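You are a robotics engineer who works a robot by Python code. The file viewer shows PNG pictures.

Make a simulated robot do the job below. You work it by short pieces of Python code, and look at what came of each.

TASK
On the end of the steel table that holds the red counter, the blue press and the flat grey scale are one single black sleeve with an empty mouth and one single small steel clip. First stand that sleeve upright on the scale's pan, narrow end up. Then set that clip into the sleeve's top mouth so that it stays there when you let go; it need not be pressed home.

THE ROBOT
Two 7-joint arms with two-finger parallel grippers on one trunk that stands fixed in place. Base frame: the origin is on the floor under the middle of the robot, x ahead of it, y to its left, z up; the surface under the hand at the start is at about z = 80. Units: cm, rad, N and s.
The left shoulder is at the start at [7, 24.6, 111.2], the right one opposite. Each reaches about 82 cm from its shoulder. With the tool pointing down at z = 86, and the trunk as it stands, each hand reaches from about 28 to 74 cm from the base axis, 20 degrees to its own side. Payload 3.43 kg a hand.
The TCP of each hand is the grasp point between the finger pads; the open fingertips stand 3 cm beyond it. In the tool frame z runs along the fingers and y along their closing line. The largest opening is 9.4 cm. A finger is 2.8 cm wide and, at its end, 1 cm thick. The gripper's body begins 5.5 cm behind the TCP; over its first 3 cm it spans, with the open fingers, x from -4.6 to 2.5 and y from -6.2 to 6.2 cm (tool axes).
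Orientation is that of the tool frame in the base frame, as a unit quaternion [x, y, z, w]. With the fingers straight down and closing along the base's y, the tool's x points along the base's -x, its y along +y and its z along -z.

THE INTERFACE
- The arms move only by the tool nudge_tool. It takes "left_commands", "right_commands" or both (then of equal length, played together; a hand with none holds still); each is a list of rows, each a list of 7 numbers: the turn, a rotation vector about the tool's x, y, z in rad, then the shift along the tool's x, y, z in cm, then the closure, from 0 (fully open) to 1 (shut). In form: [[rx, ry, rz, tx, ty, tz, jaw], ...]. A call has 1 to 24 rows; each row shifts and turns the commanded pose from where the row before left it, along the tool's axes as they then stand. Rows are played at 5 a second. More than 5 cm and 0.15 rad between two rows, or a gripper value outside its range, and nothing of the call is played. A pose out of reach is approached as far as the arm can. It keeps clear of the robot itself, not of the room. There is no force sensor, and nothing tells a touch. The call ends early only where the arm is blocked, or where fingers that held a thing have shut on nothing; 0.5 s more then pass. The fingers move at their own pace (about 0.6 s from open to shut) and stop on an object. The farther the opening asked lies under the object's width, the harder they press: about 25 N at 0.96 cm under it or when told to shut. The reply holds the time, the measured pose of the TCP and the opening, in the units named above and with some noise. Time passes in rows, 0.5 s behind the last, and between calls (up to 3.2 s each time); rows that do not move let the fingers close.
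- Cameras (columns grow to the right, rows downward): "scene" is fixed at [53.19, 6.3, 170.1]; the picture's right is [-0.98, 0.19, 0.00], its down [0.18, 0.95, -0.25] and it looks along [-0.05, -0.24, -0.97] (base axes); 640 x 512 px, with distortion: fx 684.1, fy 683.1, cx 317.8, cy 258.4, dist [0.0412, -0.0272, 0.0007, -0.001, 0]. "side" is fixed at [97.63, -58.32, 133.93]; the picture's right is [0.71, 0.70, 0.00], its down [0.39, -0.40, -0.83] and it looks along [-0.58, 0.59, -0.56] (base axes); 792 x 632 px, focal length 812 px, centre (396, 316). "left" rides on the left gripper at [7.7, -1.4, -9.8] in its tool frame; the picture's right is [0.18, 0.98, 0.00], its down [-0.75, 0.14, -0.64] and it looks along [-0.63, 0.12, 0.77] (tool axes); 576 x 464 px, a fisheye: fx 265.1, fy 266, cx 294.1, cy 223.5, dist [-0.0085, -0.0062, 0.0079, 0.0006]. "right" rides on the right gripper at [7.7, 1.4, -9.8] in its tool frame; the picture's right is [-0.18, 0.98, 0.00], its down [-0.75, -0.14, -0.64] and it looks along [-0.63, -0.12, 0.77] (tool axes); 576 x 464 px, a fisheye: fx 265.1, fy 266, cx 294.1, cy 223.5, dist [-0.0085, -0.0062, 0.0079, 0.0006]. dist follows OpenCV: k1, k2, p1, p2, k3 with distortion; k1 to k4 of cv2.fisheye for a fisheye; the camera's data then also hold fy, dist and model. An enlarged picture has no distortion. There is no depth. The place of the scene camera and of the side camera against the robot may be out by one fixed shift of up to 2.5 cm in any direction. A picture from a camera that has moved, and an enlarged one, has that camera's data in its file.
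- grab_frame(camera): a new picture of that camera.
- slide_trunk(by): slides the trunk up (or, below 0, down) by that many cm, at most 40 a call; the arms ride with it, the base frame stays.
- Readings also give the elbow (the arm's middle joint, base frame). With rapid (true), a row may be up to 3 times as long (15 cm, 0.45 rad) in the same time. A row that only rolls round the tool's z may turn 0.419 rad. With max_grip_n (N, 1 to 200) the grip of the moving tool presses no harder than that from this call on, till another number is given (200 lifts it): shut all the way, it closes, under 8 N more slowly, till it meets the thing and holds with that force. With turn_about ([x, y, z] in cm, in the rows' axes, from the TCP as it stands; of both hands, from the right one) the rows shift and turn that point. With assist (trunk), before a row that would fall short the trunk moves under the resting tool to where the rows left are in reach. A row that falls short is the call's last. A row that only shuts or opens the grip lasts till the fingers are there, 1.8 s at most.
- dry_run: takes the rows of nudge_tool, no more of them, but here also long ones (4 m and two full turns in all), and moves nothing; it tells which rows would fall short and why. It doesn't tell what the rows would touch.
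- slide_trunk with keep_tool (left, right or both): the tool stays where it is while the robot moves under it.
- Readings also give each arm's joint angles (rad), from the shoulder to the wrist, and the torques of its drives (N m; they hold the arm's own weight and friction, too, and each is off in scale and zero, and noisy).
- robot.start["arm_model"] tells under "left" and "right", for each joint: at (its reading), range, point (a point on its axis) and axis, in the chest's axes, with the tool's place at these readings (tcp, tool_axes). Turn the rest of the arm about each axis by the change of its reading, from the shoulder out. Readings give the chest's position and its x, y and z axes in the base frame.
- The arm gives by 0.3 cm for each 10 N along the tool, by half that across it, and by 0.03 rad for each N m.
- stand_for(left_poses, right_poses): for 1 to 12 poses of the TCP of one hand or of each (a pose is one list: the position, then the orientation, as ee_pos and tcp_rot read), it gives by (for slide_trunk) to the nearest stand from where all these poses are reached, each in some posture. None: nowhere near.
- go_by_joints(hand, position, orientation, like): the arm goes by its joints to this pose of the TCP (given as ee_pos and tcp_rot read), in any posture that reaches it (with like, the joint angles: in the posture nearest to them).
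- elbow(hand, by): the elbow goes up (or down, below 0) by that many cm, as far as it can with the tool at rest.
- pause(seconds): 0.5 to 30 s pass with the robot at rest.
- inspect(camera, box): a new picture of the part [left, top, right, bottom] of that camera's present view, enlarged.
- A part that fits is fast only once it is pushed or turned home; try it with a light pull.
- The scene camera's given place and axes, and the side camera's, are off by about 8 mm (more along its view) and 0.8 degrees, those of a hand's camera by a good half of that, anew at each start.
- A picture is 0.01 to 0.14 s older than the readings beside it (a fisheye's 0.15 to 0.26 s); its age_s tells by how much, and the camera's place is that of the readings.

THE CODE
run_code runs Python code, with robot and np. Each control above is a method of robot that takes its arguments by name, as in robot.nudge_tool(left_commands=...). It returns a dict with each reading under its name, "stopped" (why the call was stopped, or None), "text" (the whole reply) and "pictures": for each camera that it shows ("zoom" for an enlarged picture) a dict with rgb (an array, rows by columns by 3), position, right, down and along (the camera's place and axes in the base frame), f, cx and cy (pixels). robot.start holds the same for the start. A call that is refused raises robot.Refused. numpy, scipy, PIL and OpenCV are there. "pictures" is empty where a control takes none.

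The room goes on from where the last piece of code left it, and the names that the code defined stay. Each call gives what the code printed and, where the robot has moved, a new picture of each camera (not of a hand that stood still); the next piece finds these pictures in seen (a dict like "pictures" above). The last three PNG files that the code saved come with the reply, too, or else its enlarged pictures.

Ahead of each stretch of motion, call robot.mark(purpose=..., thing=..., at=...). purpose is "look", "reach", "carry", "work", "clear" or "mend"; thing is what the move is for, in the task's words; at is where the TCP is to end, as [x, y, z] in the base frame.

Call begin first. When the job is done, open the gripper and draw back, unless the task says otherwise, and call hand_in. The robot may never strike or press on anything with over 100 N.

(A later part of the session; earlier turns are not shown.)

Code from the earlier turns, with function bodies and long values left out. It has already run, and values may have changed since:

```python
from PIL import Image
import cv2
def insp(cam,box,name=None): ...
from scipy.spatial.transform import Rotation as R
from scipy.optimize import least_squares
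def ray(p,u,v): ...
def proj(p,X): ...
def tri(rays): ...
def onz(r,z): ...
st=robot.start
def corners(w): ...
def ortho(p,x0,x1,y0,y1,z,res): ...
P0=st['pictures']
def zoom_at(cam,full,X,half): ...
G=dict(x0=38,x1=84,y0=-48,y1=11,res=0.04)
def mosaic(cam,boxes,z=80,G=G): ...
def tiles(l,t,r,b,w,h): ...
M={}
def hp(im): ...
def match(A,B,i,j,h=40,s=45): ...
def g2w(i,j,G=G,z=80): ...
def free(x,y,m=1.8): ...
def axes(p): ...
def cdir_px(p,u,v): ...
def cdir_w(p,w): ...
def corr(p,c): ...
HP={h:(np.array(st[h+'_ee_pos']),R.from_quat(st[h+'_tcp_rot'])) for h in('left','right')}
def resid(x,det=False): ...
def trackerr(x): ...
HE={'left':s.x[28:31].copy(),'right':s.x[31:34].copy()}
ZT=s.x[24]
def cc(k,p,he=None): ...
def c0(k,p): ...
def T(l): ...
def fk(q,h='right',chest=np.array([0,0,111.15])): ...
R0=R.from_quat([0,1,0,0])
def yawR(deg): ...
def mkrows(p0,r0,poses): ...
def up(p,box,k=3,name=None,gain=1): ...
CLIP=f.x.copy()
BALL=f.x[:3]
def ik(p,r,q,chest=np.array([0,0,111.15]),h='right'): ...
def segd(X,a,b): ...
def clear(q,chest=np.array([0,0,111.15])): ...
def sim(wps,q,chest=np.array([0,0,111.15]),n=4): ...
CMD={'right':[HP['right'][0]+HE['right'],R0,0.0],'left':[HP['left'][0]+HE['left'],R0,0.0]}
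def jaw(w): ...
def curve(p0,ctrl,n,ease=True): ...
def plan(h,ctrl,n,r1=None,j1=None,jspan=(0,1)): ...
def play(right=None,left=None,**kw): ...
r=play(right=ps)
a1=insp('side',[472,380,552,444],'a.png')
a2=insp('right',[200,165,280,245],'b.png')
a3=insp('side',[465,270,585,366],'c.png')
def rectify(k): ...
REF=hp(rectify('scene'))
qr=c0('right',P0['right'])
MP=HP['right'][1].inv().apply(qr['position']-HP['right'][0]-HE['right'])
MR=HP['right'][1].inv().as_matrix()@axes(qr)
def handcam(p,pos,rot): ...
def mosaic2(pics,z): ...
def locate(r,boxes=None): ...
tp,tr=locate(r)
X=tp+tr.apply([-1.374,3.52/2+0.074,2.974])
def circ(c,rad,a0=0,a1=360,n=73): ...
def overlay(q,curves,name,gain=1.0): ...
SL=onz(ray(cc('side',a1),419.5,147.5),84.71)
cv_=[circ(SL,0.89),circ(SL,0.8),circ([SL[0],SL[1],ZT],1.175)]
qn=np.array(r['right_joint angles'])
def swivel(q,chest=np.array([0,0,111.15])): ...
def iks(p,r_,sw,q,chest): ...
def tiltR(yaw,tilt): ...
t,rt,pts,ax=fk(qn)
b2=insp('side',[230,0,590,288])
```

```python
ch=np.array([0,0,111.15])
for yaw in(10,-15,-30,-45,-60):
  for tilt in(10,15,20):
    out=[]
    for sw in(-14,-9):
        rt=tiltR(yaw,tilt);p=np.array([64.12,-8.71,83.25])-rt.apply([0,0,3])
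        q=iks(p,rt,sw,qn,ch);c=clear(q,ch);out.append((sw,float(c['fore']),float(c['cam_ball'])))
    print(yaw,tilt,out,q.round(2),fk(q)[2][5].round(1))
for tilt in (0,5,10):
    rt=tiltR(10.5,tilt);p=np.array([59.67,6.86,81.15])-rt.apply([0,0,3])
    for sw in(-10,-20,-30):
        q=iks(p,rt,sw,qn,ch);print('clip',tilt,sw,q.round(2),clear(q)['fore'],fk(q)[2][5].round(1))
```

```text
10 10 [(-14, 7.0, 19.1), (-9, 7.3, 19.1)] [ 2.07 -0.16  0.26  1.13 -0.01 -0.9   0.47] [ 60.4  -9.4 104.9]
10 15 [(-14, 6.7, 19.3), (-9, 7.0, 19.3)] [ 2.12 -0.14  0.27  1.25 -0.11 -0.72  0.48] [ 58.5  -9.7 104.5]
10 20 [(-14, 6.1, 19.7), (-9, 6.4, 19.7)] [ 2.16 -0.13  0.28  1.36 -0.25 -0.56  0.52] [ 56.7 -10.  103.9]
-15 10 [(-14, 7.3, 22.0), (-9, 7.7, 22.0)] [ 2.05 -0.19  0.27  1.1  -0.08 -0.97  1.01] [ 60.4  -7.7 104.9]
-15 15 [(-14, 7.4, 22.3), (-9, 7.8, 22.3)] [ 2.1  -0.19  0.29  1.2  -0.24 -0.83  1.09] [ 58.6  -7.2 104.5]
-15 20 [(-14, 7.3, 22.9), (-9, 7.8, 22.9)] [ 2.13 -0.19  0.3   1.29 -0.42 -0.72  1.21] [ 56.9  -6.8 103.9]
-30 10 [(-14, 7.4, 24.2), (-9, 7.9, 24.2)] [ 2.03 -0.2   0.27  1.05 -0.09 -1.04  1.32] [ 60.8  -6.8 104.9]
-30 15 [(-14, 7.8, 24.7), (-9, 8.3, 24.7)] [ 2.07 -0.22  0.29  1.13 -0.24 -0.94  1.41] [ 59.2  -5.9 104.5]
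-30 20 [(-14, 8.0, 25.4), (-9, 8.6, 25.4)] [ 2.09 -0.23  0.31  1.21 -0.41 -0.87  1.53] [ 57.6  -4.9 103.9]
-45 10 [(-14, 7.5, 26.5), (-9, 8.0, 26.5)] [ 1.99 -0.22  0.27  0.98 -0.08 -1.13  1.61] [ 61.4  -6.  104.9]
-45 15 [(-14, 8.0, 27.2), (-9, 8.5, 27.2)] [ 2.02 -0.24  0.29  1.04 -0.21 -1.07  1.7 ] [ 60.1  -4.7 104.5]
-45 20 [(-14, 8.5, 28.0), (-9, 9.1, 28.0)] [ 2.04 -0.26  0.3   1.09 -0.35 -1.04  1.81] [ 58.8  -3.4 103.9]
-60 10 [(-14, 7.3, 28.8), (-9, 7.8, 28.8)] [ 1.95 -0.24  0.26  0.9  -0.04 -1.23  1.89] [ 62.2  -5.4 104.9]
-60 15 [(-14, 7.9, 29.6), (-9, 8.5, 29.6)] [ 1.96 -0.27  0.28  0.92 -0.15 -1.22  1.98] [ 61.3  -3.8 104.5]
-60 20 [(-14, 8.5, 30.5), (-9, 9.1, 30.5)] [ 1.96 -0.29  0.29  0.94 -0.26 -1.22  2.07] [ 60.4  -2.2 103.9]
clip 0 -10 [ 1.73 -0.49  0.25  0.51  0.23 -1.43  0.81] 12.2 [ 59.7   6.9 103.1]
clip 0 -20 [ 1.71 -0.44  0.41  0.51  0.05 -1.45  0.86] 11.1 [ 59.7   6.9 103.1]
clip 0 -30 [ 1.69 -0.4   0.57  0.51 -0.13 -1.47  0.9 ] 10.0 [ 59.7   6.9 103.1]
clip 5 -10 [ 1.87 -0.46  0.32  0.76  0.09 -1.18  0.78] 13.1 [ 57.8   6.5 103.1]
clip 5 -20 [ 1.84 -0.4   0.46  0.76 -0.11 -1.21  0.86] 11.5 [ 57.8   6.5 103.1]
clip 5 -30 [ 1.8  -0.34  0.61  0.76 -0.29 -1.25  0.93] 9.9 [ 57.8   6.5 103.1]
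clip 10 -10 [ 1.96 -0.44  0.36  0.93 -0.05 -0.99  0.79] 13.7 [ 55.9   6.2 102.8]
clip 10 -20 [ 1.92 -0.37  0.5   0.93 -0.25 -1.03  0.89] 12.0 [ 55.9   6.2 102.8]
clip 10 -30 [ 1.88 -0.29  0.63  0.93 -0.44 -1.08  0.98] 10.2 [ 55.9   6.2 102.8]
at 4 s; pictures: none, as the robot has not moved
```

```python
RS=tiltR(-28,12)
BIAS=np.array([-0.03,-0.06,0.04])
def tcp_for(tip,rt): return np.array(tip,float)-rt.apply([0,0,3])
pg=tcp_for([SL[0],SL[1],83.25],RS)-BIAS
ph=pg+[0,0,2.4]
ps=plan('right',[[61,-5.8,90.6],[pg[0],pg[1],90.6],ph],10,RS)
d=robot.dry_run(right_commands=mkrows(CMD['right'][0],CMD['right'][1],ps+[(pg,RS,CMD['right'][2])]));print(d['text'])
if 'every row is in reach' in d['text']:
    robot.mark(purpose='reach',thing='black sleeve',at=[float(a) for a in pg])
    r=play(right=ps);tp,tr=locate(r);print(clear(r['right_joint angles']),swivel(r['right_joint angles']))
    a1=insp('side',[462,350,582,446]);a2=insp('right',[235,110,355,230])
    tip=tp+tr.apply([0,0,3]);print('tip',tip)
    cv_=[circ(SL,0.89),circ(SL,0.8),circ([SL[0],SL[1],ZT],1.175)]
    overlay(cc('side',a1),cv_,'a.png',1.3);overlay(handcam(a2,tp,tr),cv_,'b.png',1.3)
```

```text
every row is in reach
t: 6.5
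left_ee_pos: [55.96, 17.84, 107.41]
left_tcp_rot: [0.0, 1.0, 0.0, 0.001]
left_grip_width: 9.41
left_joint angles: [2.618, 0.012, 0.202, 1.4, 0.304, -1.461, 0.63]
left_joint torques: [14.98, 0.97, 0.26, -6.65, -0.09, 0.07, -0.15]
left_elbow: [23.9, 24.66, 134.61]
right_ee_pos: [63.7, -8.21, 88.67]
right_tcp_rot: [0.239, 0.965, -0.024, 0.103]
right_grip_width: 3.52
right_joint angles: [2.108, -0.234, 0.244, 1.107, -0.054, -1.011, 1.269]
right_joint torques: [17.63, 3.79, -0.04, -6.8, -0.18, -0.1, 0.16]
right_elbow: [32.7, -17.25, 122.8]
right joints allow a turn about the tool's z of: [0.873, -4.887]
trunk travel left (down, up): [-69.2, 14.8]
chest position: [-0.01, 0.05, 111.14]
chest axes: [[1.0, 0.0, -0.0001], [0.0, 1.0, 0.0], [0.0001, 0.0, 1.0]] 
stopped None cmd [63.601 -8.352 88.544]
locate n 178 med 0.0072 true [63.588 -8.263 88.611] true-read [-0.112 -0.053 -0.059] [-1.385  2.612  0.519] true-cmd [-0.013  0.088  0.067] [ 0.025 -0.964  3.952]
{'fore': np.float64(9.6), 'cam_ball': np.float64(22.8), 'cam_rod': np.float64(19.5), 'elbow': array([ 32.5, -17.2, 123. ])} -5.298421495431285
tip [64.142 -8.554 85.677]
at 7 s; pictures: scene, right, side, a.png, b.png
```

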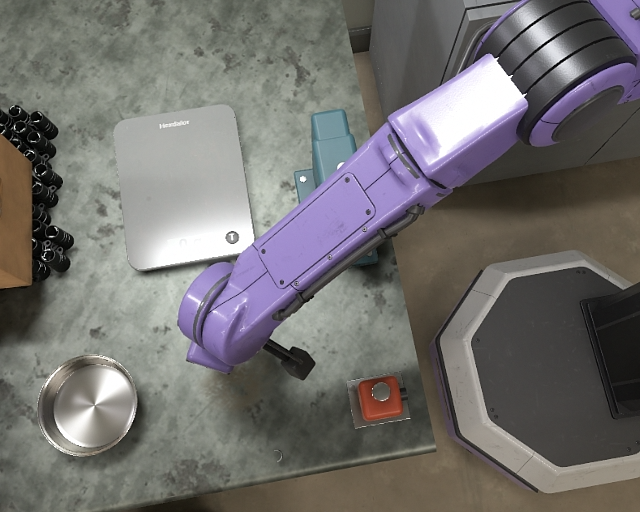

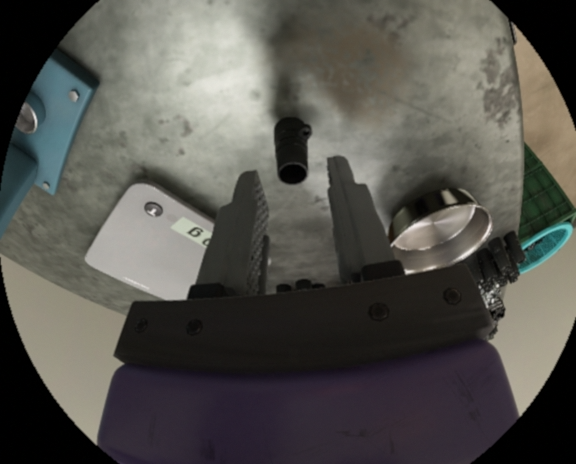

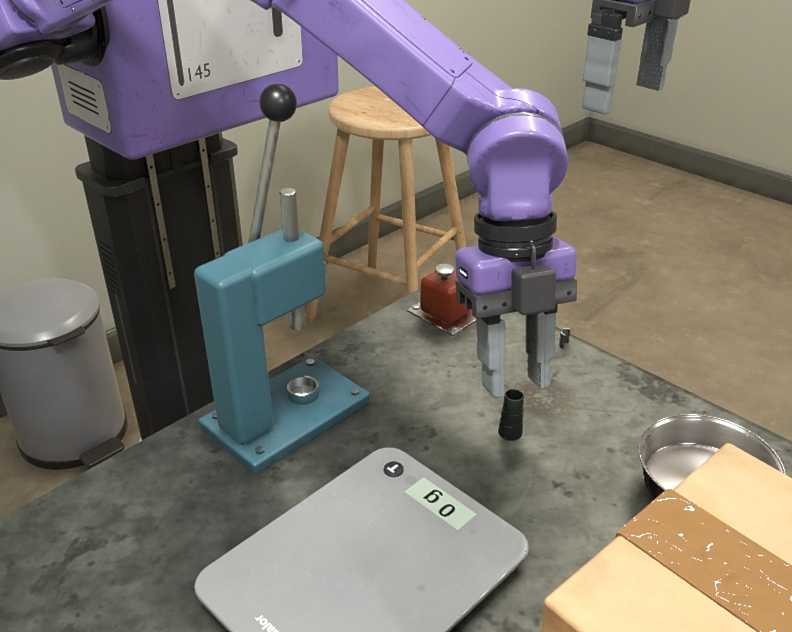

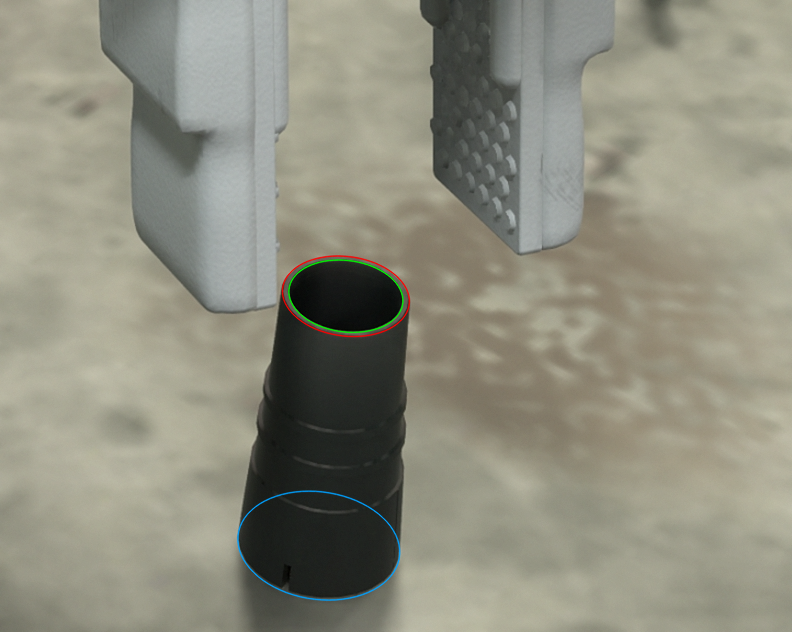

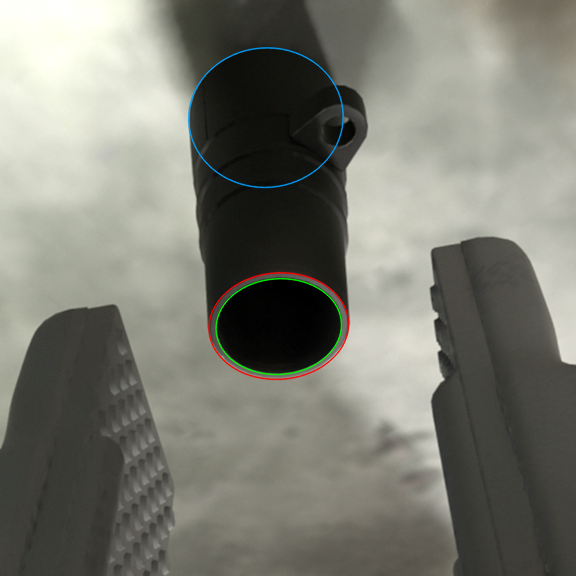

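```python
BIAS=np.array([-0.01,0.07,0.06])
pg=tcp_for([SL[0],SL[1],83.25],RS)-BIAS
ps=plan('right',[pg],4)+[(pg,RS,CMD['right'][2]),(pg,RS,1.0)]
robot.mark(purpose='reach',thing='black sleeve',at=[float(a) for a in pg])
r=play(right=ps,max_grip_n=7);tp,tr=locate(r);print(clear(r['right_joint angles']))
a1=insp('side',[462,350,582,446]);a2=insp('right',[235,110,355,230])
print('tip',tp+tr.apply([0,0,3]))
overlay(cc('side',a1),cv_,'a.png',1.3);overlay(handcam(a2,tp,tr),cv_,'b.png',1.3)
```

```text
t: 9.3
left_ee_pos: [55.95, 17.85, 107.41]
left_tcp_rot: [0.0, 1.0, 0.0, 0.001]
left_grip_width: 9.41
left_joint angles: [2.618, 0.012, 0.202, 1.4, 0.304, -1.461, 0.63]
left_joint torques: [15.64, 0.86, 0.46, -6.92, -0.09, 0.08, -0.14]
left_elbow: [23.9, 24.66, 134.61]
right_ee_pos: [63.67, -8.42, 86.38]
right_tcp_rot: [0.239, 0.965, -0.025, 0.103]
right_grip_width: 1.89
right_joint angles: [2.058, -0.243, 0.225, 1.089, -0.066, -0.97, 1.26]
right_joint torques: [17.8, 2.72, 0.07, -6.13, -0.08, -0.12, 0.17]
right_elbow: [32.96, -17.21, 121.74]
right joints allow a turn about the tool's z of: [1.047, -4.712]
trunk travel left (down, up): [-69.2, 14.8]
chest position: [-0.01, 0.06, 111.14]
chest axes: [[1.0, 0.0, -0.0001], [0.0, 1.0, -0.0001], [0.0001, 0.0001, 1.0]] 
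stopped None cmd [63.581 -8.482 86.124]
locate n 140 med 0.0062 true [63.628 -8.433 86.288] true-read [-0.042 -0.013 -0.092] [-0.934  1.532  0.535] true-cmd [0.047 0.049 0.164] [-1.457 -1.563  3.766]
{'fore': np.float64(8.5), 'cam_ball': np.float64(24.1), 'cam_rod': np.float64(19.5), 'elbow': array([ 33. , -17. , 121.7])}
tip [64.184 -8.728 83.355]
at 9 s; pictures: scene, right, side, a.png, b.png
```

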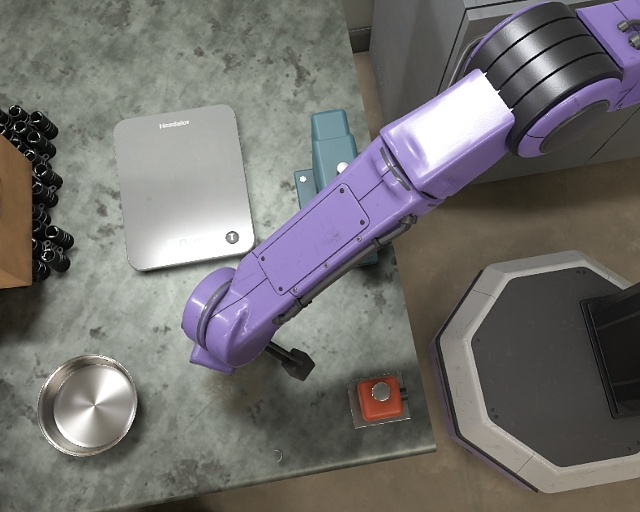

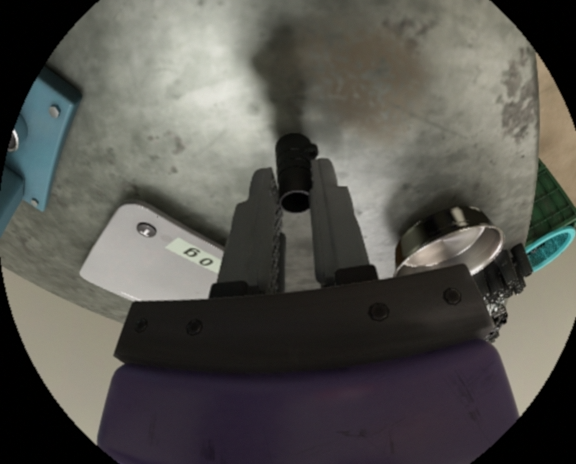

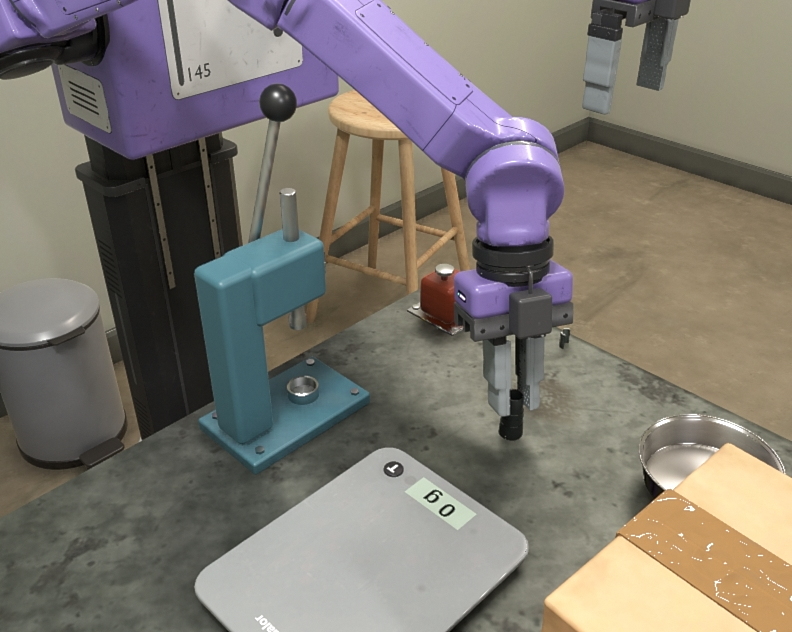

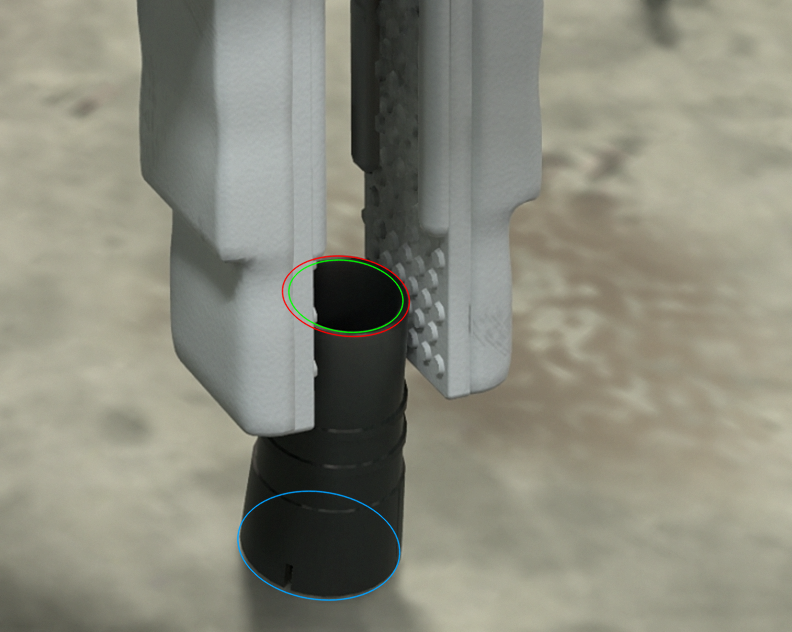

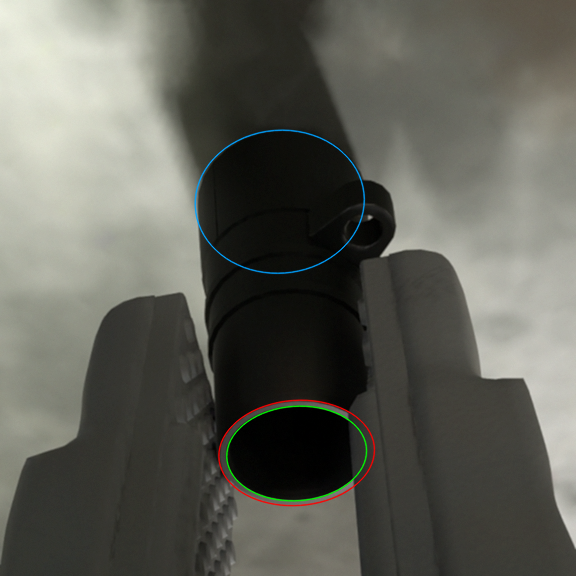

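```python
S_top=tr.inv().apply(SL-tp);S_bot=tr.inv().apply([SL[0],SL[1],ZT]-tp);tr_g=tr;tp_g=tp
ZP=81.83;PAN=np.array([65.6,-30.6])
pp=tcp_for([PAN[0],PAN[1],83.355-ZT+ZP],RS)-[0.03,0.08,0.13]
ph=pp+[0,0,0.9]
p0=CMD['right'][0]
ps=plan('right',[p0+[0,0,4],p0+[0.3,-1,9.5],[65,-20,96],[pp[0],pp[1]+1,95.5],ph+[0,0,2.5],ph],18)
q=np.array(r['right_joint angles']);mn=[]
for p,r_,j in ps: q=ik(p,r_,q);c=clear(q);mn.append([c['fore'],c['cam_ball'],c['cam_rod']])
print(np.array(mn).T)
d=robot.dry_run(right_commands=mkrows(CMD['right'][0],CMD['right'][1],ps));print(d['text'])
if 'every row is in reach' in d['text'] and np.min(mn)>8.2:
    robot.mark(purpose='carry',thing='black sleeve',at=[float(a) for a in pp])
    r=play(right=ps);tp,tr=locate(r,tiles(0,0,576,300,145,145));print(clear(r['right_joint angles']))
    dR=tr*tr_g.inv();mv=lambda c:dR.apply(c-tp_g)+tp
    print('bottom',tp+tr.apply(S_bot),'top',tp+tr.apply(S_top))
    a1=zoom_at('side',cc('side',P0['side']),tp+tr.apply((S_bot+S_top)/2),60);a2=insp('right',[235,110,355,230])
    overlay(cc('side',a1),[mv(c) for c in cv_],'a.png',1.2);overlay(handcam(a2,tp,tr),[mv(c) for c in cv_],'b.png',1.2)
```

```text
[[ 8.5  8.8  9.4 10.2 11.1 11.8 12.2 12.4 12.7 13.2 14.  14.8 15.3 15.3
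  15.  14.6 14.4 14.3]
 [23.9 23.5 22.8 21.8 20.6 19.1 17.3 15.7 14.5 13.8 13.6 14.  14.9 16.1
  17.1 17.9 18.3 18.5]
 [19.4 19.4 19.4 19.2 18.8 17.8 16.  14.  12.1 10.6  9.6  9.3  9.6 10.
  10.1 10.2 10.2 10.2]]
every row is in reach
t: 13.3
left_ee_pos: [55.96, 17.84, 107.4]
left_tcp_rot: [0.0, 1.0, 0.0, 0.001]
left_grip_width: 9.41
left_joint angles: [2.618, 0.012, 0.202, 1.4, 0.304, -1.459, 0.63]
left_joint torques: [15.11, 0.78, 0.63, -6.98, -0.04, 0.03, -0.15]
left_elbow: [23.9, 24.66, 134.61]
right_ee_pos: [65.12, -30.21, 88.9]
right_tcp_rot: [0.239, 0.965, -0.025, 0.102]
right_grip_width: 1.89
right_joint angles: [2.152, 0.176, 0.119, 1.211, -0.152, -0.913, 0.883]
right_joint torques: [17.96, -1.03, 0.8, -6.55, -0.14, 0.06, 0.16]
right_elbow: [32.54, -29.16, 124.43]
right joints allow a turn about the tool's z of: [2.618, -4.363]
trunk travel left (down, up): [-69.2, 14.8]
chest position: [-0.0, 0.05, 111.15]
chest axes: [[1.0, 0.0, -0.0002], [0.0, 1.0, 0.0], [0.0002, 0.0, 1.0]] 
stopped None cmd [ 65.019 -30.387  88.87 ]
locate n 61 med 0.0057 true [ 64.986 -30.272  89.073] true-read [-0.134 -0.062  0.173] [-1.294  1.712  0.784] true-cmd [-0.033  0.115  0.203] [-1.336  0.547  3.964]
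{'fore': np.float64(14.2), 'cam_ball': np.float64(18.4), 'cam_rod': np.float64(10.1), 'elbow': array([ 32.5, -29.3, 124.4])}
bottom [ 65.467 -30.543  82.803] top [ 65.477 -30.544  87.494]
at 13 s; pictures: scene, right, side, a.png, b.png
```

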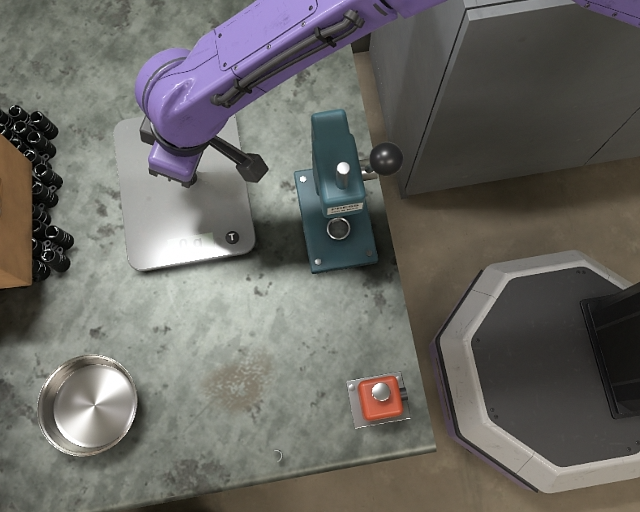

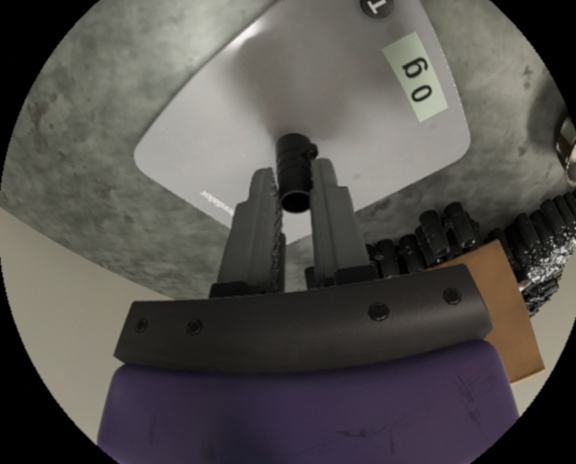

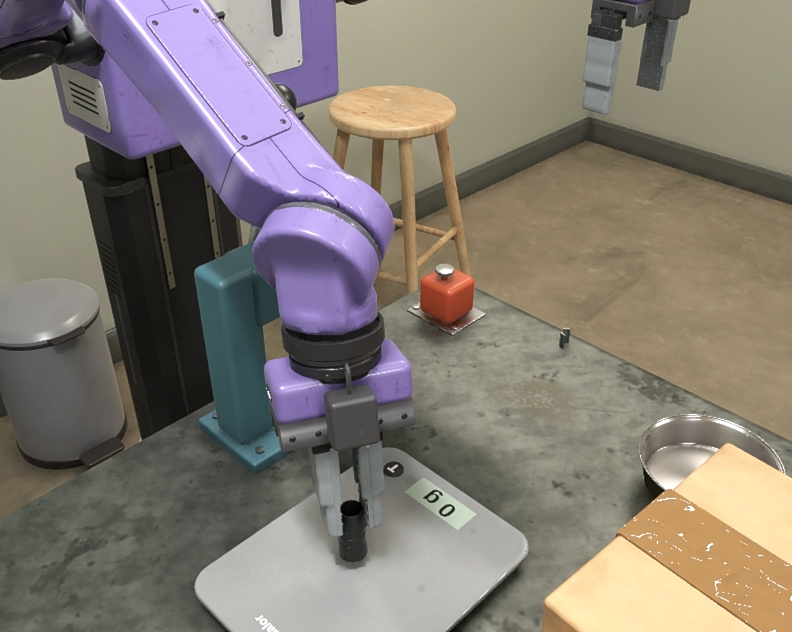

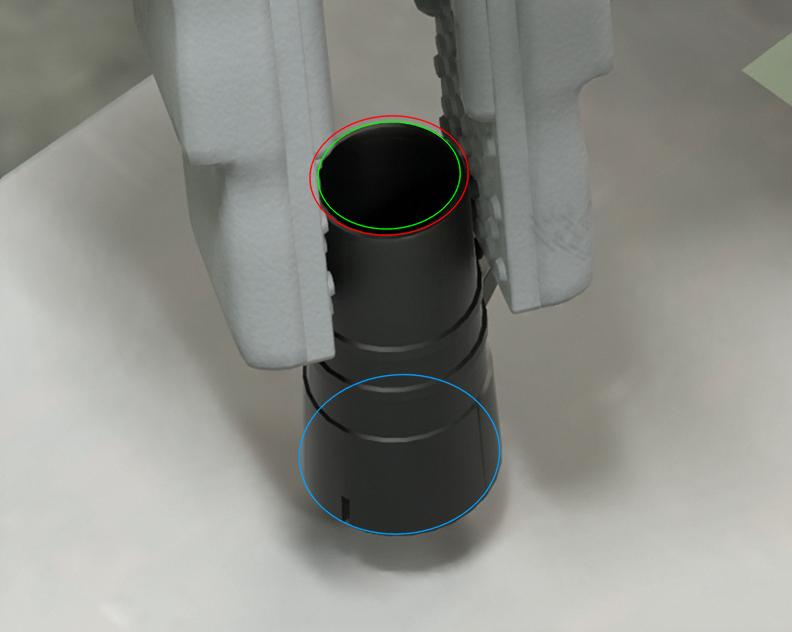

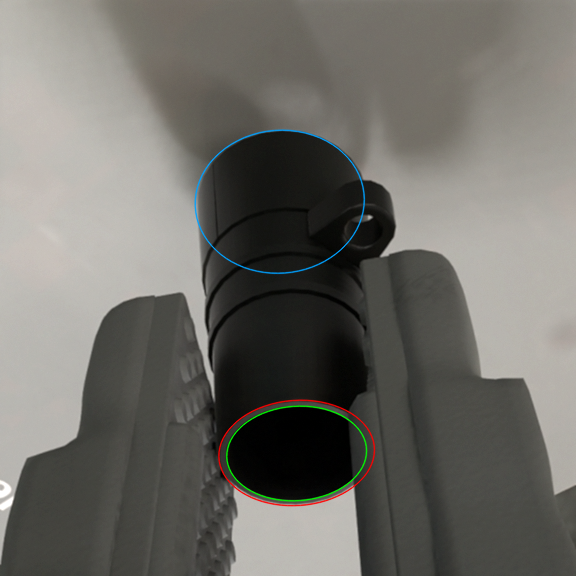

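```python
pp=CMD['right'][0]+[0,0,-1.02]
robot.mark(purpose='carry',thing='black sleeve',at=[float(a) for a in pp])
r=play(right=plan('right',[pp],4));tp,tr=locate(r,tiles(0,0,576,300,145,145))
print('bottom',tp+tr.apply(S_bot))
a1=insp('side',[300,460,480,604],'a.png')
```

```text
t: 14.4
left_ee_pos: [55.86, 18.0, 107.38]
left_tcp_rot: [0.0, 1.0, 0.0, 0.001]
left_grip_width: 9.41
left_joint angles: [2.618, 0.012, 0.202, 1.4, 0.304, -1.459, 0.63]
left_joint torques: [15.06, 1.15, 0.59, -6.47, -0.06, 0.13, -0.18]
left_elbow: [23.9, 24.66, 134.61]
right_ee_pos: [65.09, -30.25, 88.06]
right_tcp_rot: [0.239, 0.965, -0.025, 0.104]
right_grip_width: 1.89
right_joint angles: [2.131, 0.176, 0.115, 1.203, -0.157, -0.894, 0.876]
right_joint torques: [16.26, 0.17, 0.33, -4.97, -0.1, -0.14, 0.14]
right_elbow: [32.39, -29.5, 124.11]
right joints allow a turn about the tool's z of: [2.618, -4.363]
trunk travel left (down, up): [-69.2, 14.8]
chest position: [-0.11, 0.1, 111.01]
chest axes: [[1.0, 0.0001, 0.0005], [-0.0001, 1.0, -0.0004], [-0.0005, 0.0004, 1.0]] 
stopped None cmd [ 65.019 -30.387  87.85 ]
locate n 55 med 0.0046 true [ 65.03  -30.356  88.074] true-read [-0.06  -0.106  0.014] [-0.701  3.174  0.233] true-cmd [0.01  0.031 0.224] [-1.702 -1.852  3.516]
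bottom [ 65.526 -30.63   81.805]
at 14 s; pictures: scene, right, side, a.png
```

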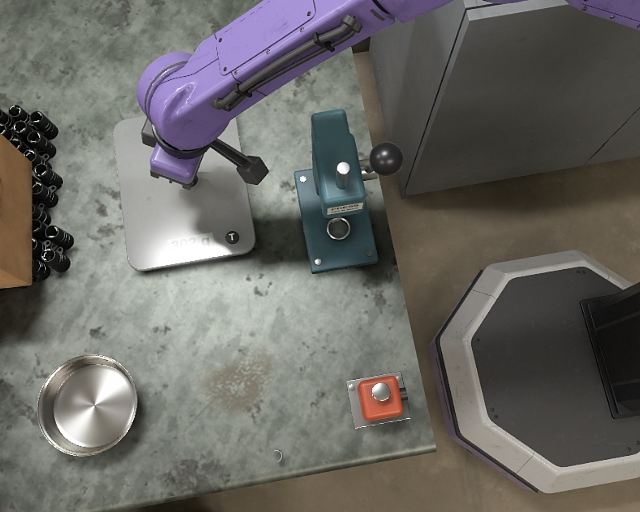

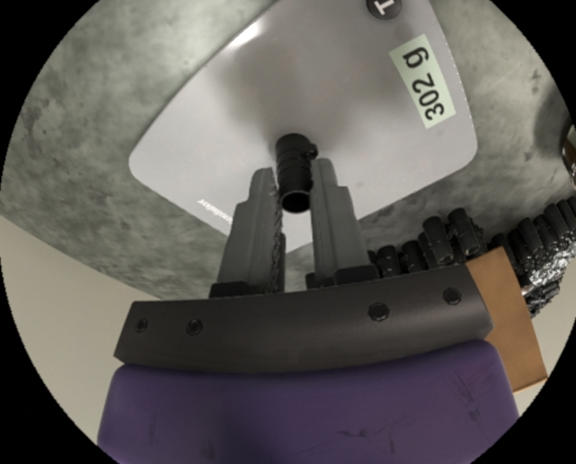

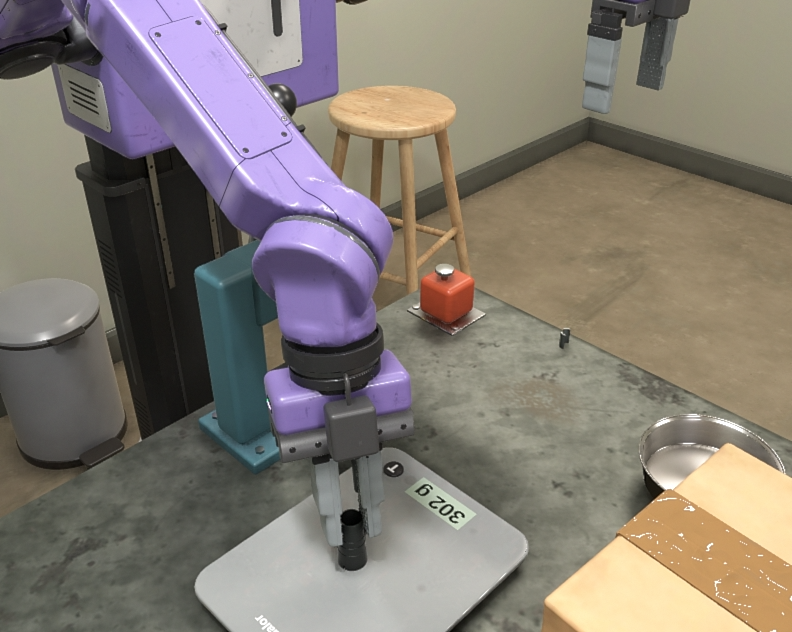

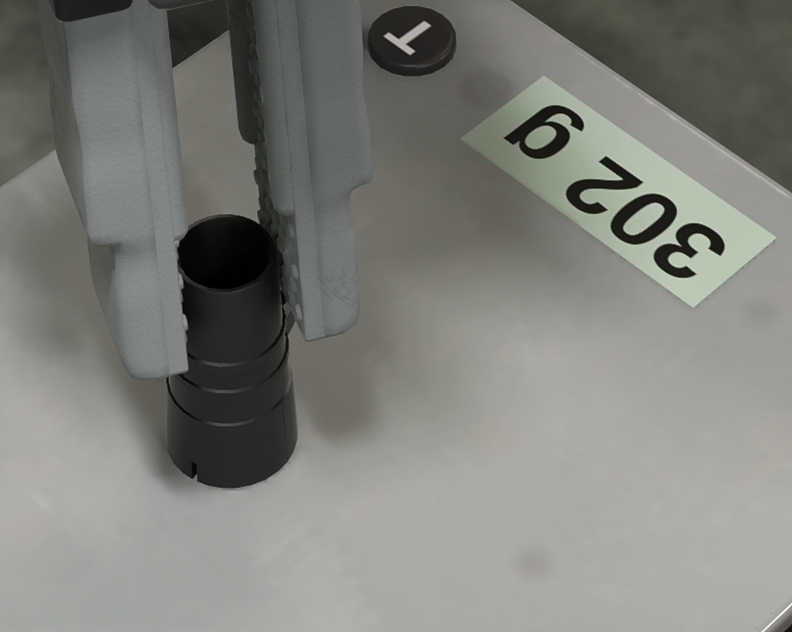

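```python
RC=tiltR(10.5,7)
CL=np.array([CLIP[0],CLIP[1],81.92])
p0=CMD['right'][0]
pc=tcp_for([CL[0],CL[1],81.1],RC)-[0.0,-0.05,0.15];ph=pc+[0,0,1.8]
robot.mark(purpose='clear',thing='black sleeve',at=[float(a) for a in p0])
r=play(right=[(p0,RS,jaw(3.4))])
a0=insp('side',[300,460,480,604],'c.png')
ps=plan('right',[p0+[0,0,4.5],p0+[0,1,9.5],[66,-13,97.5],[pc[0]+1,pc[1]-2.5,96],ph+[0,0,3.5],ph],22,RC)
pl=plan('left',[CMD['left'][0]+[-2,11,0]],12);pl=pl+[pl[-1]]*10
q=np.array(r['right_joint angles']);mn=[]
for p,r_,j in ps: q=ik(p,r_,q);c=clear(q);mn.append([c['fore'],c['cam_ball'],c['cam_rod']])
print(np.array(mn).T)
d=robot.dry_run(right_commands=mkrows(CMD['right'][0],CMD['right'][1],ps+[(pc,RC,jaw(3.4))]),left_commands=mkrows(CMD['left'][0],CMD['left'][1],pl+[pl[-1]]));print(d['text'])
if 'every row is in reach' in d['text'] and np.min(mn)>8.2:
    robot.mark(purpose='reach',thing='steel clip',at=[float(a) for a in pc])
    r=play(right=ps,left=pl);tp,tr=locate(r,tiles(0,0,440,300,145,145));print(clear(r['right_joint angles']))
    print('tip',tp+tr.apply([0,0,3]),CL)
    def clipcurves(c,yaw=10.5):
        a0,a1=yaw+81,yaw+279
        t=circ(c,0.725,a0,a1);b=circ([c[0],c[1],ZT],0.725,a0,a1)
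        return [np.vstack([t,b[::-1],t[:1]])]
    a1=zoom_at('side',cc('side',P0['side']),CL,45);a2=insp('right',[255,120,335,200])
    overlay(cc('side',a1),clipcurves(CL),'a.png',1.2);overlay(handcam(a2,tp,tr),clipcurves(CL),'b.png',1.2)
```

```text
t: 15.0
left_ee_pos: [55.93, 17.85, 107.43]
left_tcp_rot: [0.0, 1.0, 0.0, 0.001]
left_grip_width: 9.41
left_joint angles: [2.618, 0.012, 0.202, 1.398, 0.304, -1.461, 0.63]
left_joint torques: [15.67, 0.8, 0.4, -6.69, -0.06, 0.08, -0.16]
left_elbow: [23.9, 24.66, 134.61]
right_ee_pos: [64.97, -30.31, 87.9]
right_tcp_rot: [0.239, 0.965, -0.025, 0.103]
right_grip_width: 3.39
right_joint angles: [2.131, 0.175, 0.113, 1.208, -0.159, -0.887, 0.876]
right_joint torques: [18.03, -0.02, 1.06, -6.45, -0.03, -0.08, 0.17]
right_elbow: [32.51, -29.33, 123.82]
right joints allow a turn about the tool's z of: [2.618, -4.363]
trunk travel left (down, up): [-69.2, 14.8]
chest position: [-0.06, 0.07, 111.0]
chest axes: [[1.0, 0.0, -0.0001], [0.0, 1.0, -0.0001], [0.0001, 0.0001, 1.0]] 
stopped None cmd [ 65.019 -30.387  87.85 ]
[[14.  14.3 14.8 15.4 15.9 16.  15.4 14.6 13.9 13.4 13.3 13.5 13.9 14.4
  14.9 15.  14.8 14.3 13.8 13.3 13.  12.9]
 [19.  18.5 17.7 16.6 15.4 14.1 13.1 12.7 12.9 13.6 14.9 16.4 18.3 20.3
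  22.3 24.2 25.7 26.9 27.7 28.2 28.5 28.6]
 [10.2 10.2 10.2 10.1  9.8  9.4  9.2  9.6 10.7 12.3 14.2 16.4 18.6 20.9
  23.  24.7 25.9 26.5 26.7 26.6 26.6 26.5]]
every row is in reach
t: 19.8
left_ee_pos: [53.74, 29.0, 107.49]
left_tcp_rot: [0.0, 1.0, 0.0, 0.001]
left_grip_width: 9.41
left_joint angles: [2.709, 0.188, 0.056, 1.515, 0.199, -1.424, 0.456]
left_joint torques: [14.2, -2.58, 1.28, -6.63, -0.07, 0.04, -0.14]
left_elbow: [21.27, 29.86, 135.65]
right_ee_pos: [59.36, 6.97, 85.77]
right_tcp_rot: [-0.091, 0.994, 0.003, 0.061]
right_grip_width: 3.39
right_joint angles: [1.862, -0.298, 0.672, 0.857, -0.38, -1.213, 0.983]
right_joint torques: [17.2, 3.67, 2.47, -5.21, -0.11, -0.01, 0.15]
right_elbow: [33.78, -14.51, 116.54]
left joints allow a turn about the tool's z of: [4.887, -2.793]
right joints allow a turn about the tool's z of: [1.222, -4.189]
trunk travel left (down, up): [-69.2, 14.8]
chest position: [0.04, 0.04, 111.15]
chest axes: [[1.0, 0.0, -0.0002], [0.0, 1.0, -0.0002], [0.0002, 0.0002, 1.0]] 
stopped None cmd [59.31   6.842 85.728]
locate n 141 med 0.0129 true [59.272  6.879 85.992] true-read [-0.088 -0.091  0.222] [ 0.74  -1.582 -5.458] true-cmd [-0.038  0.037  0.264] [-4.325 -2.443 -6.446]
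{'fore': np.float64(10.3), 'cam_ball': np.float64(28.7), 'cam_rod': np.float64(26.7), 'elbow': array([ 33.6, -14.4, 116.7])}
tip [59.639  6.93  83.015] [59.669  6.858 81.92 ]
at 20 s; pictures: scene, right, left, side, c.png, a.png, b.png
```

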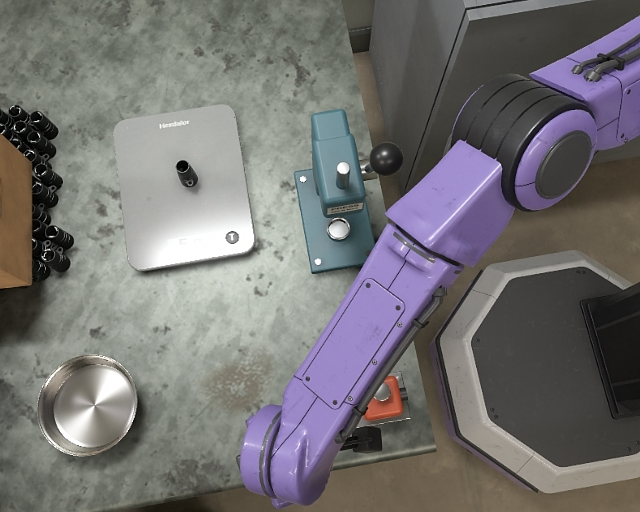

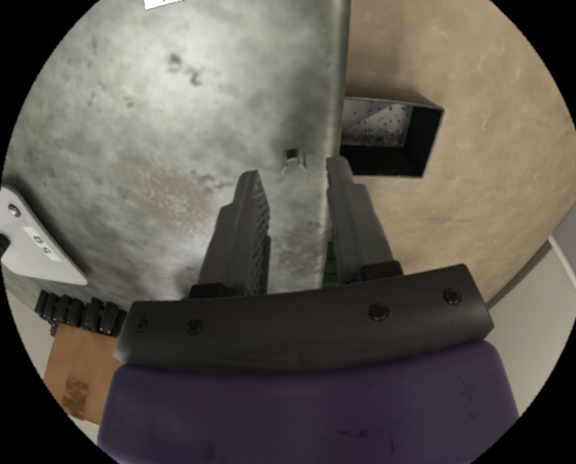

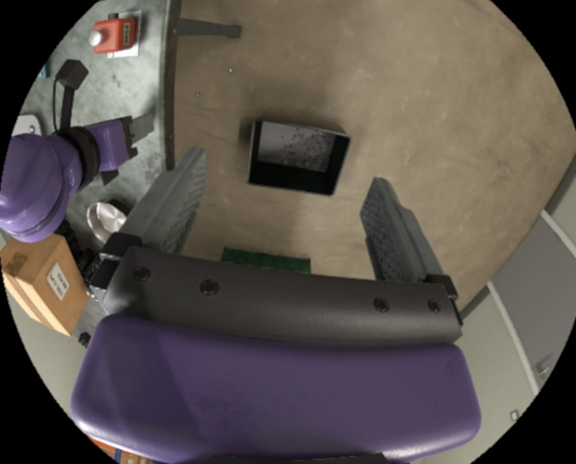

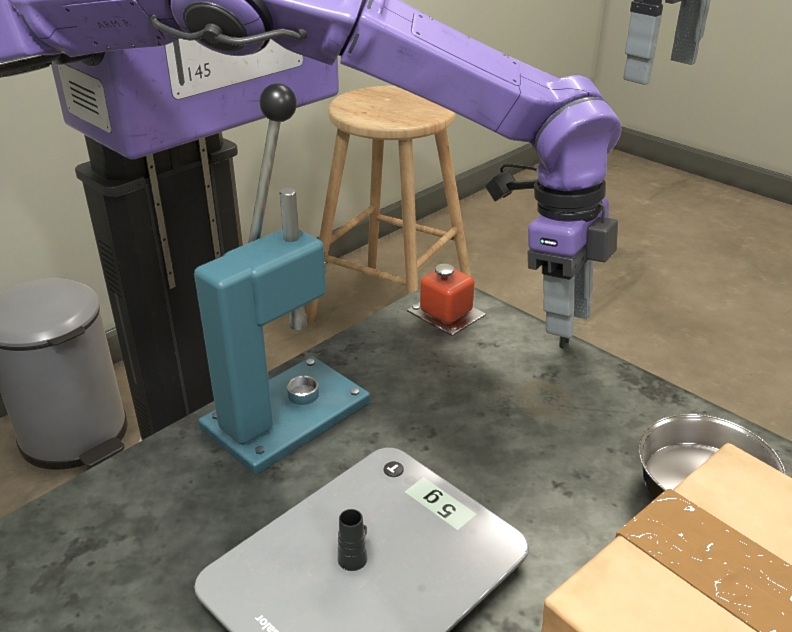

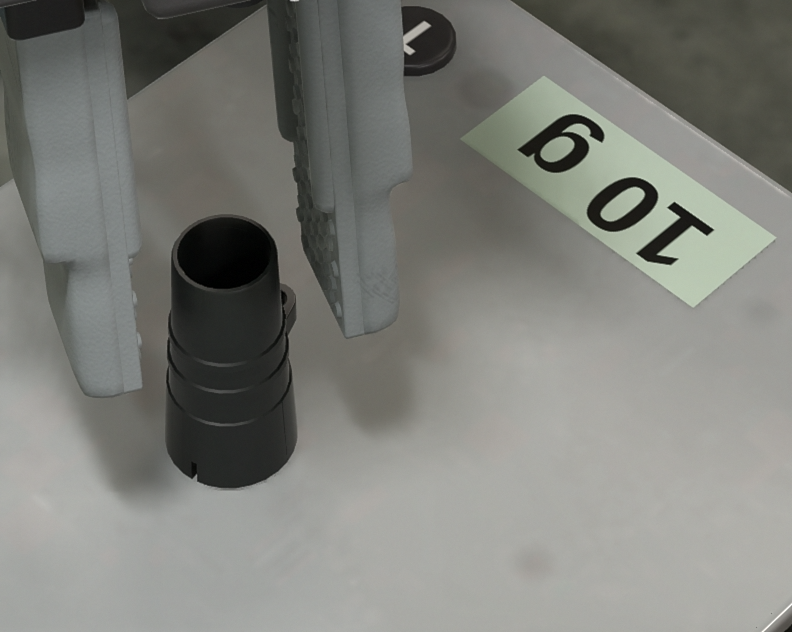

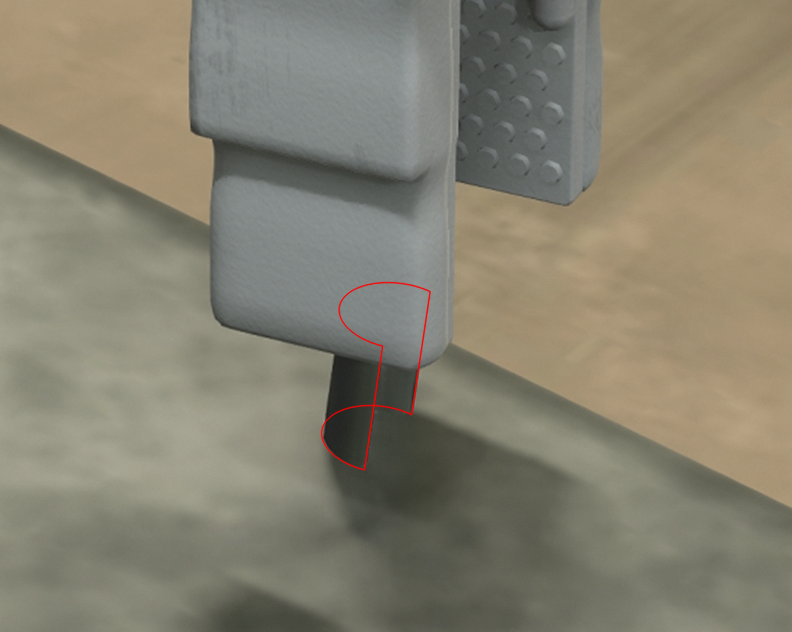

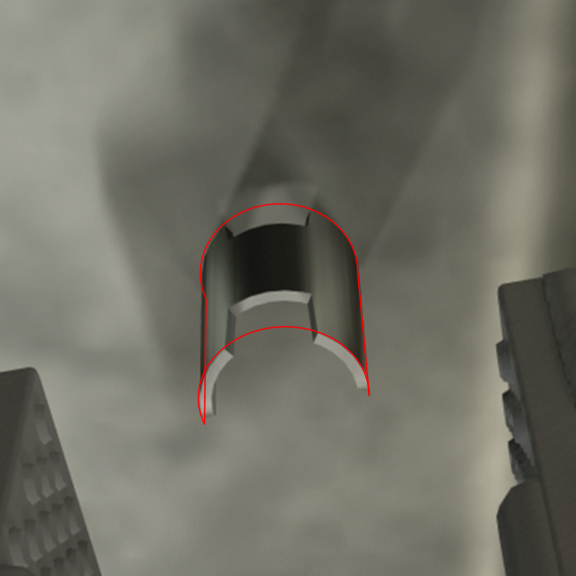

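```python
_free=free
def free(x,y,m=1.8): return _free(x,y,m) and y<7.5
tp,tr=locate(r,tiles(0,0,440,300,145,145));print('tip',tp+tr.apply([0,0,3]),CL)
a2=insp('right',[235,110,355,230])
w=3.39/2+0.074
pads=[tp+tr.apply([[1.374,s*w,0],[1.374,s*w,2.974],[-1.374,s*w,2.974],[-1.374,s*w,0]]) for s in(-1,1)]
overlay(handcam(a2,tp,tr),clipcurves(CL)+pads,'a.png',1.2)
s1=insp('side',[307,500,397,572]);s2=insp('scene',[157,150,217,198])
ia=cc('side',s1);ib=cc('scene',s2)
S2=np.array([65.53,-30.63,86.5])
cv2_=[circ(S2,0.89),circ(S2,0.8),circ(S2-[0,0,4.69],1.175)]
overlay(ia,cv2_,'b.png',1.5);overlay(ib,cv2_,'c.png',1.5)
```

```text
locate n 166 med 0.0113 true [59.274  6.878 85.985] true-read [-0.086 -0.092  0.215] [ 0.224 -1.911 -5.724] true-cmd [-0.035  0.036  0.258] [-4.84  -2.771 -6.713]
tip [59.642  6.928 83.008] [59.669  6.858 81.92 ]
at 20 s; pictures: a.png, b.png, c.png
```

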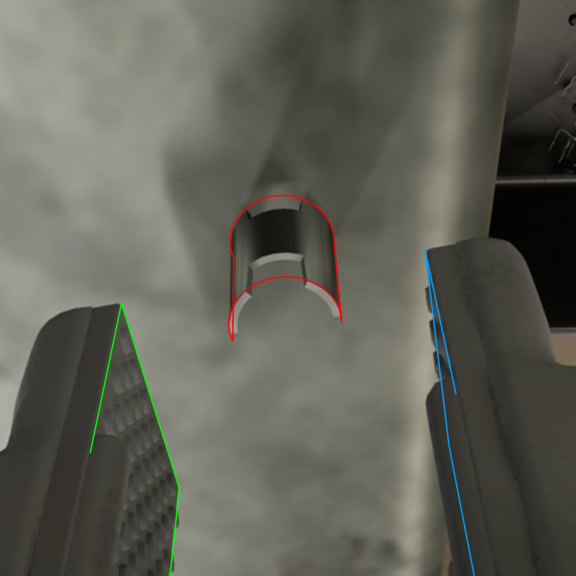

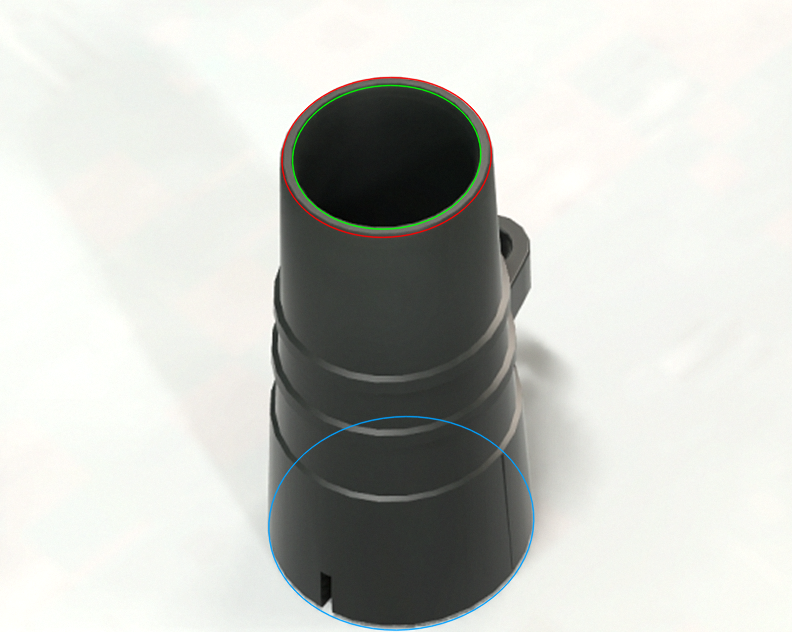

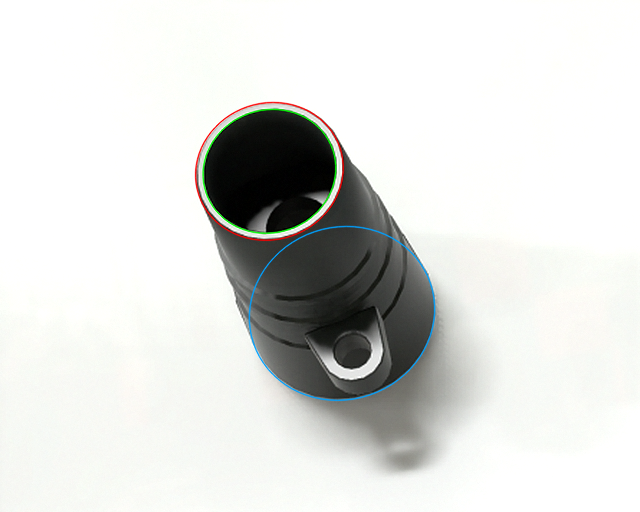

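```python
pc=CMD['right'][0]+[0.0,-0.04,-1.88]
ps=plan('right',[pc],4,j1=jaw(2.8))+[(pc,RC,jaw(2.8)),(pc,RC,1.0)]
robot.mark(purpose='reach',thing='steel clip',at=[float(a) for a in pc])
r=play(right=ps,max_grip_n=6);tp,tr=locate(r,tiles(0,0,440,300,145,145));print(clear(r['right_joint angles']),swivel(r['right_joint angles']))
print('tip',tp+tr.apply([0,0,3]),CL)
a1=zoom_at('side',cc('side',P0['side']),CL,45);a2=insp('right',[262,146,326,210])
overlay(cc('side',a1),clipcurves(CL),'a.png',1.2);overlay(handcam(a2,tp,tr),clipcurves(CL),'b.png',1.2)
```

```text
t: 22.4
left_ee_pos: [53.74, 28.97, 107.5]
left_tcp_rot: [0.0, 1.0, 0.0, 0.001]
left_grip_width: 9.41
left_joint angles: [2.709, 0.188, 0.058, 1.515, 0.199, -1.424, 0.456]
left_joint torques: [14.51, -2.75, 1.01, -6.7, -0.06, 0.07, -0.16]
left_elbow: [21.27, 29.86, 135.65]
right_ee_pos: [59.26, 6.98, 83.93]
right_tcp_rot: [-0.091, 0.994, 0.005, 0.06]
right_grip_width: 1.35
right_joint angles: [1.819, -0.309, 0.651, 0.833, -0.389, -1.185, 0.967]
right_joint torques: [17.34, 2.36, 2.54, -5.57, 0.04, -0.14, 0.22]
right_elbow: [34.03, -14.05, 115.39]
right joints allow a turn about the tool's z of: [1.222, -4.189]
trunk travel left (down, up): [-69.2, 14.8]
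chest position: [0.04, 0.02, 111.15]
chest axes: [[1.0, 0.0, -0.0002], [0.0, 1.0, 0.0], [0.0002, 0.0, 1.0]] 
stopped None cmd [59.31   6.802 83.848]
locate n 147 med 0.013 true [59.283  6.83  83.841] true-read [ 0.023 -0.15  -0.089] [ 1.371 -2.443 -0.209] true-cmd [-0.027  0.028 -0.007] [ 0.101 -0.964 -0.939]
{'fore': np.float64(9.6), 'cam_ball': np.float64(29.6), 'cam_rod': np.float64(26.6), 'elbow': array([ 33.8, -14.1, 115.5])} -32.20875957324475
tip [59.645  6.896 80.864] [59.669  6.858 81.92 ]
at 22 s; pictures: scene, right, side, a.png, b.png
```

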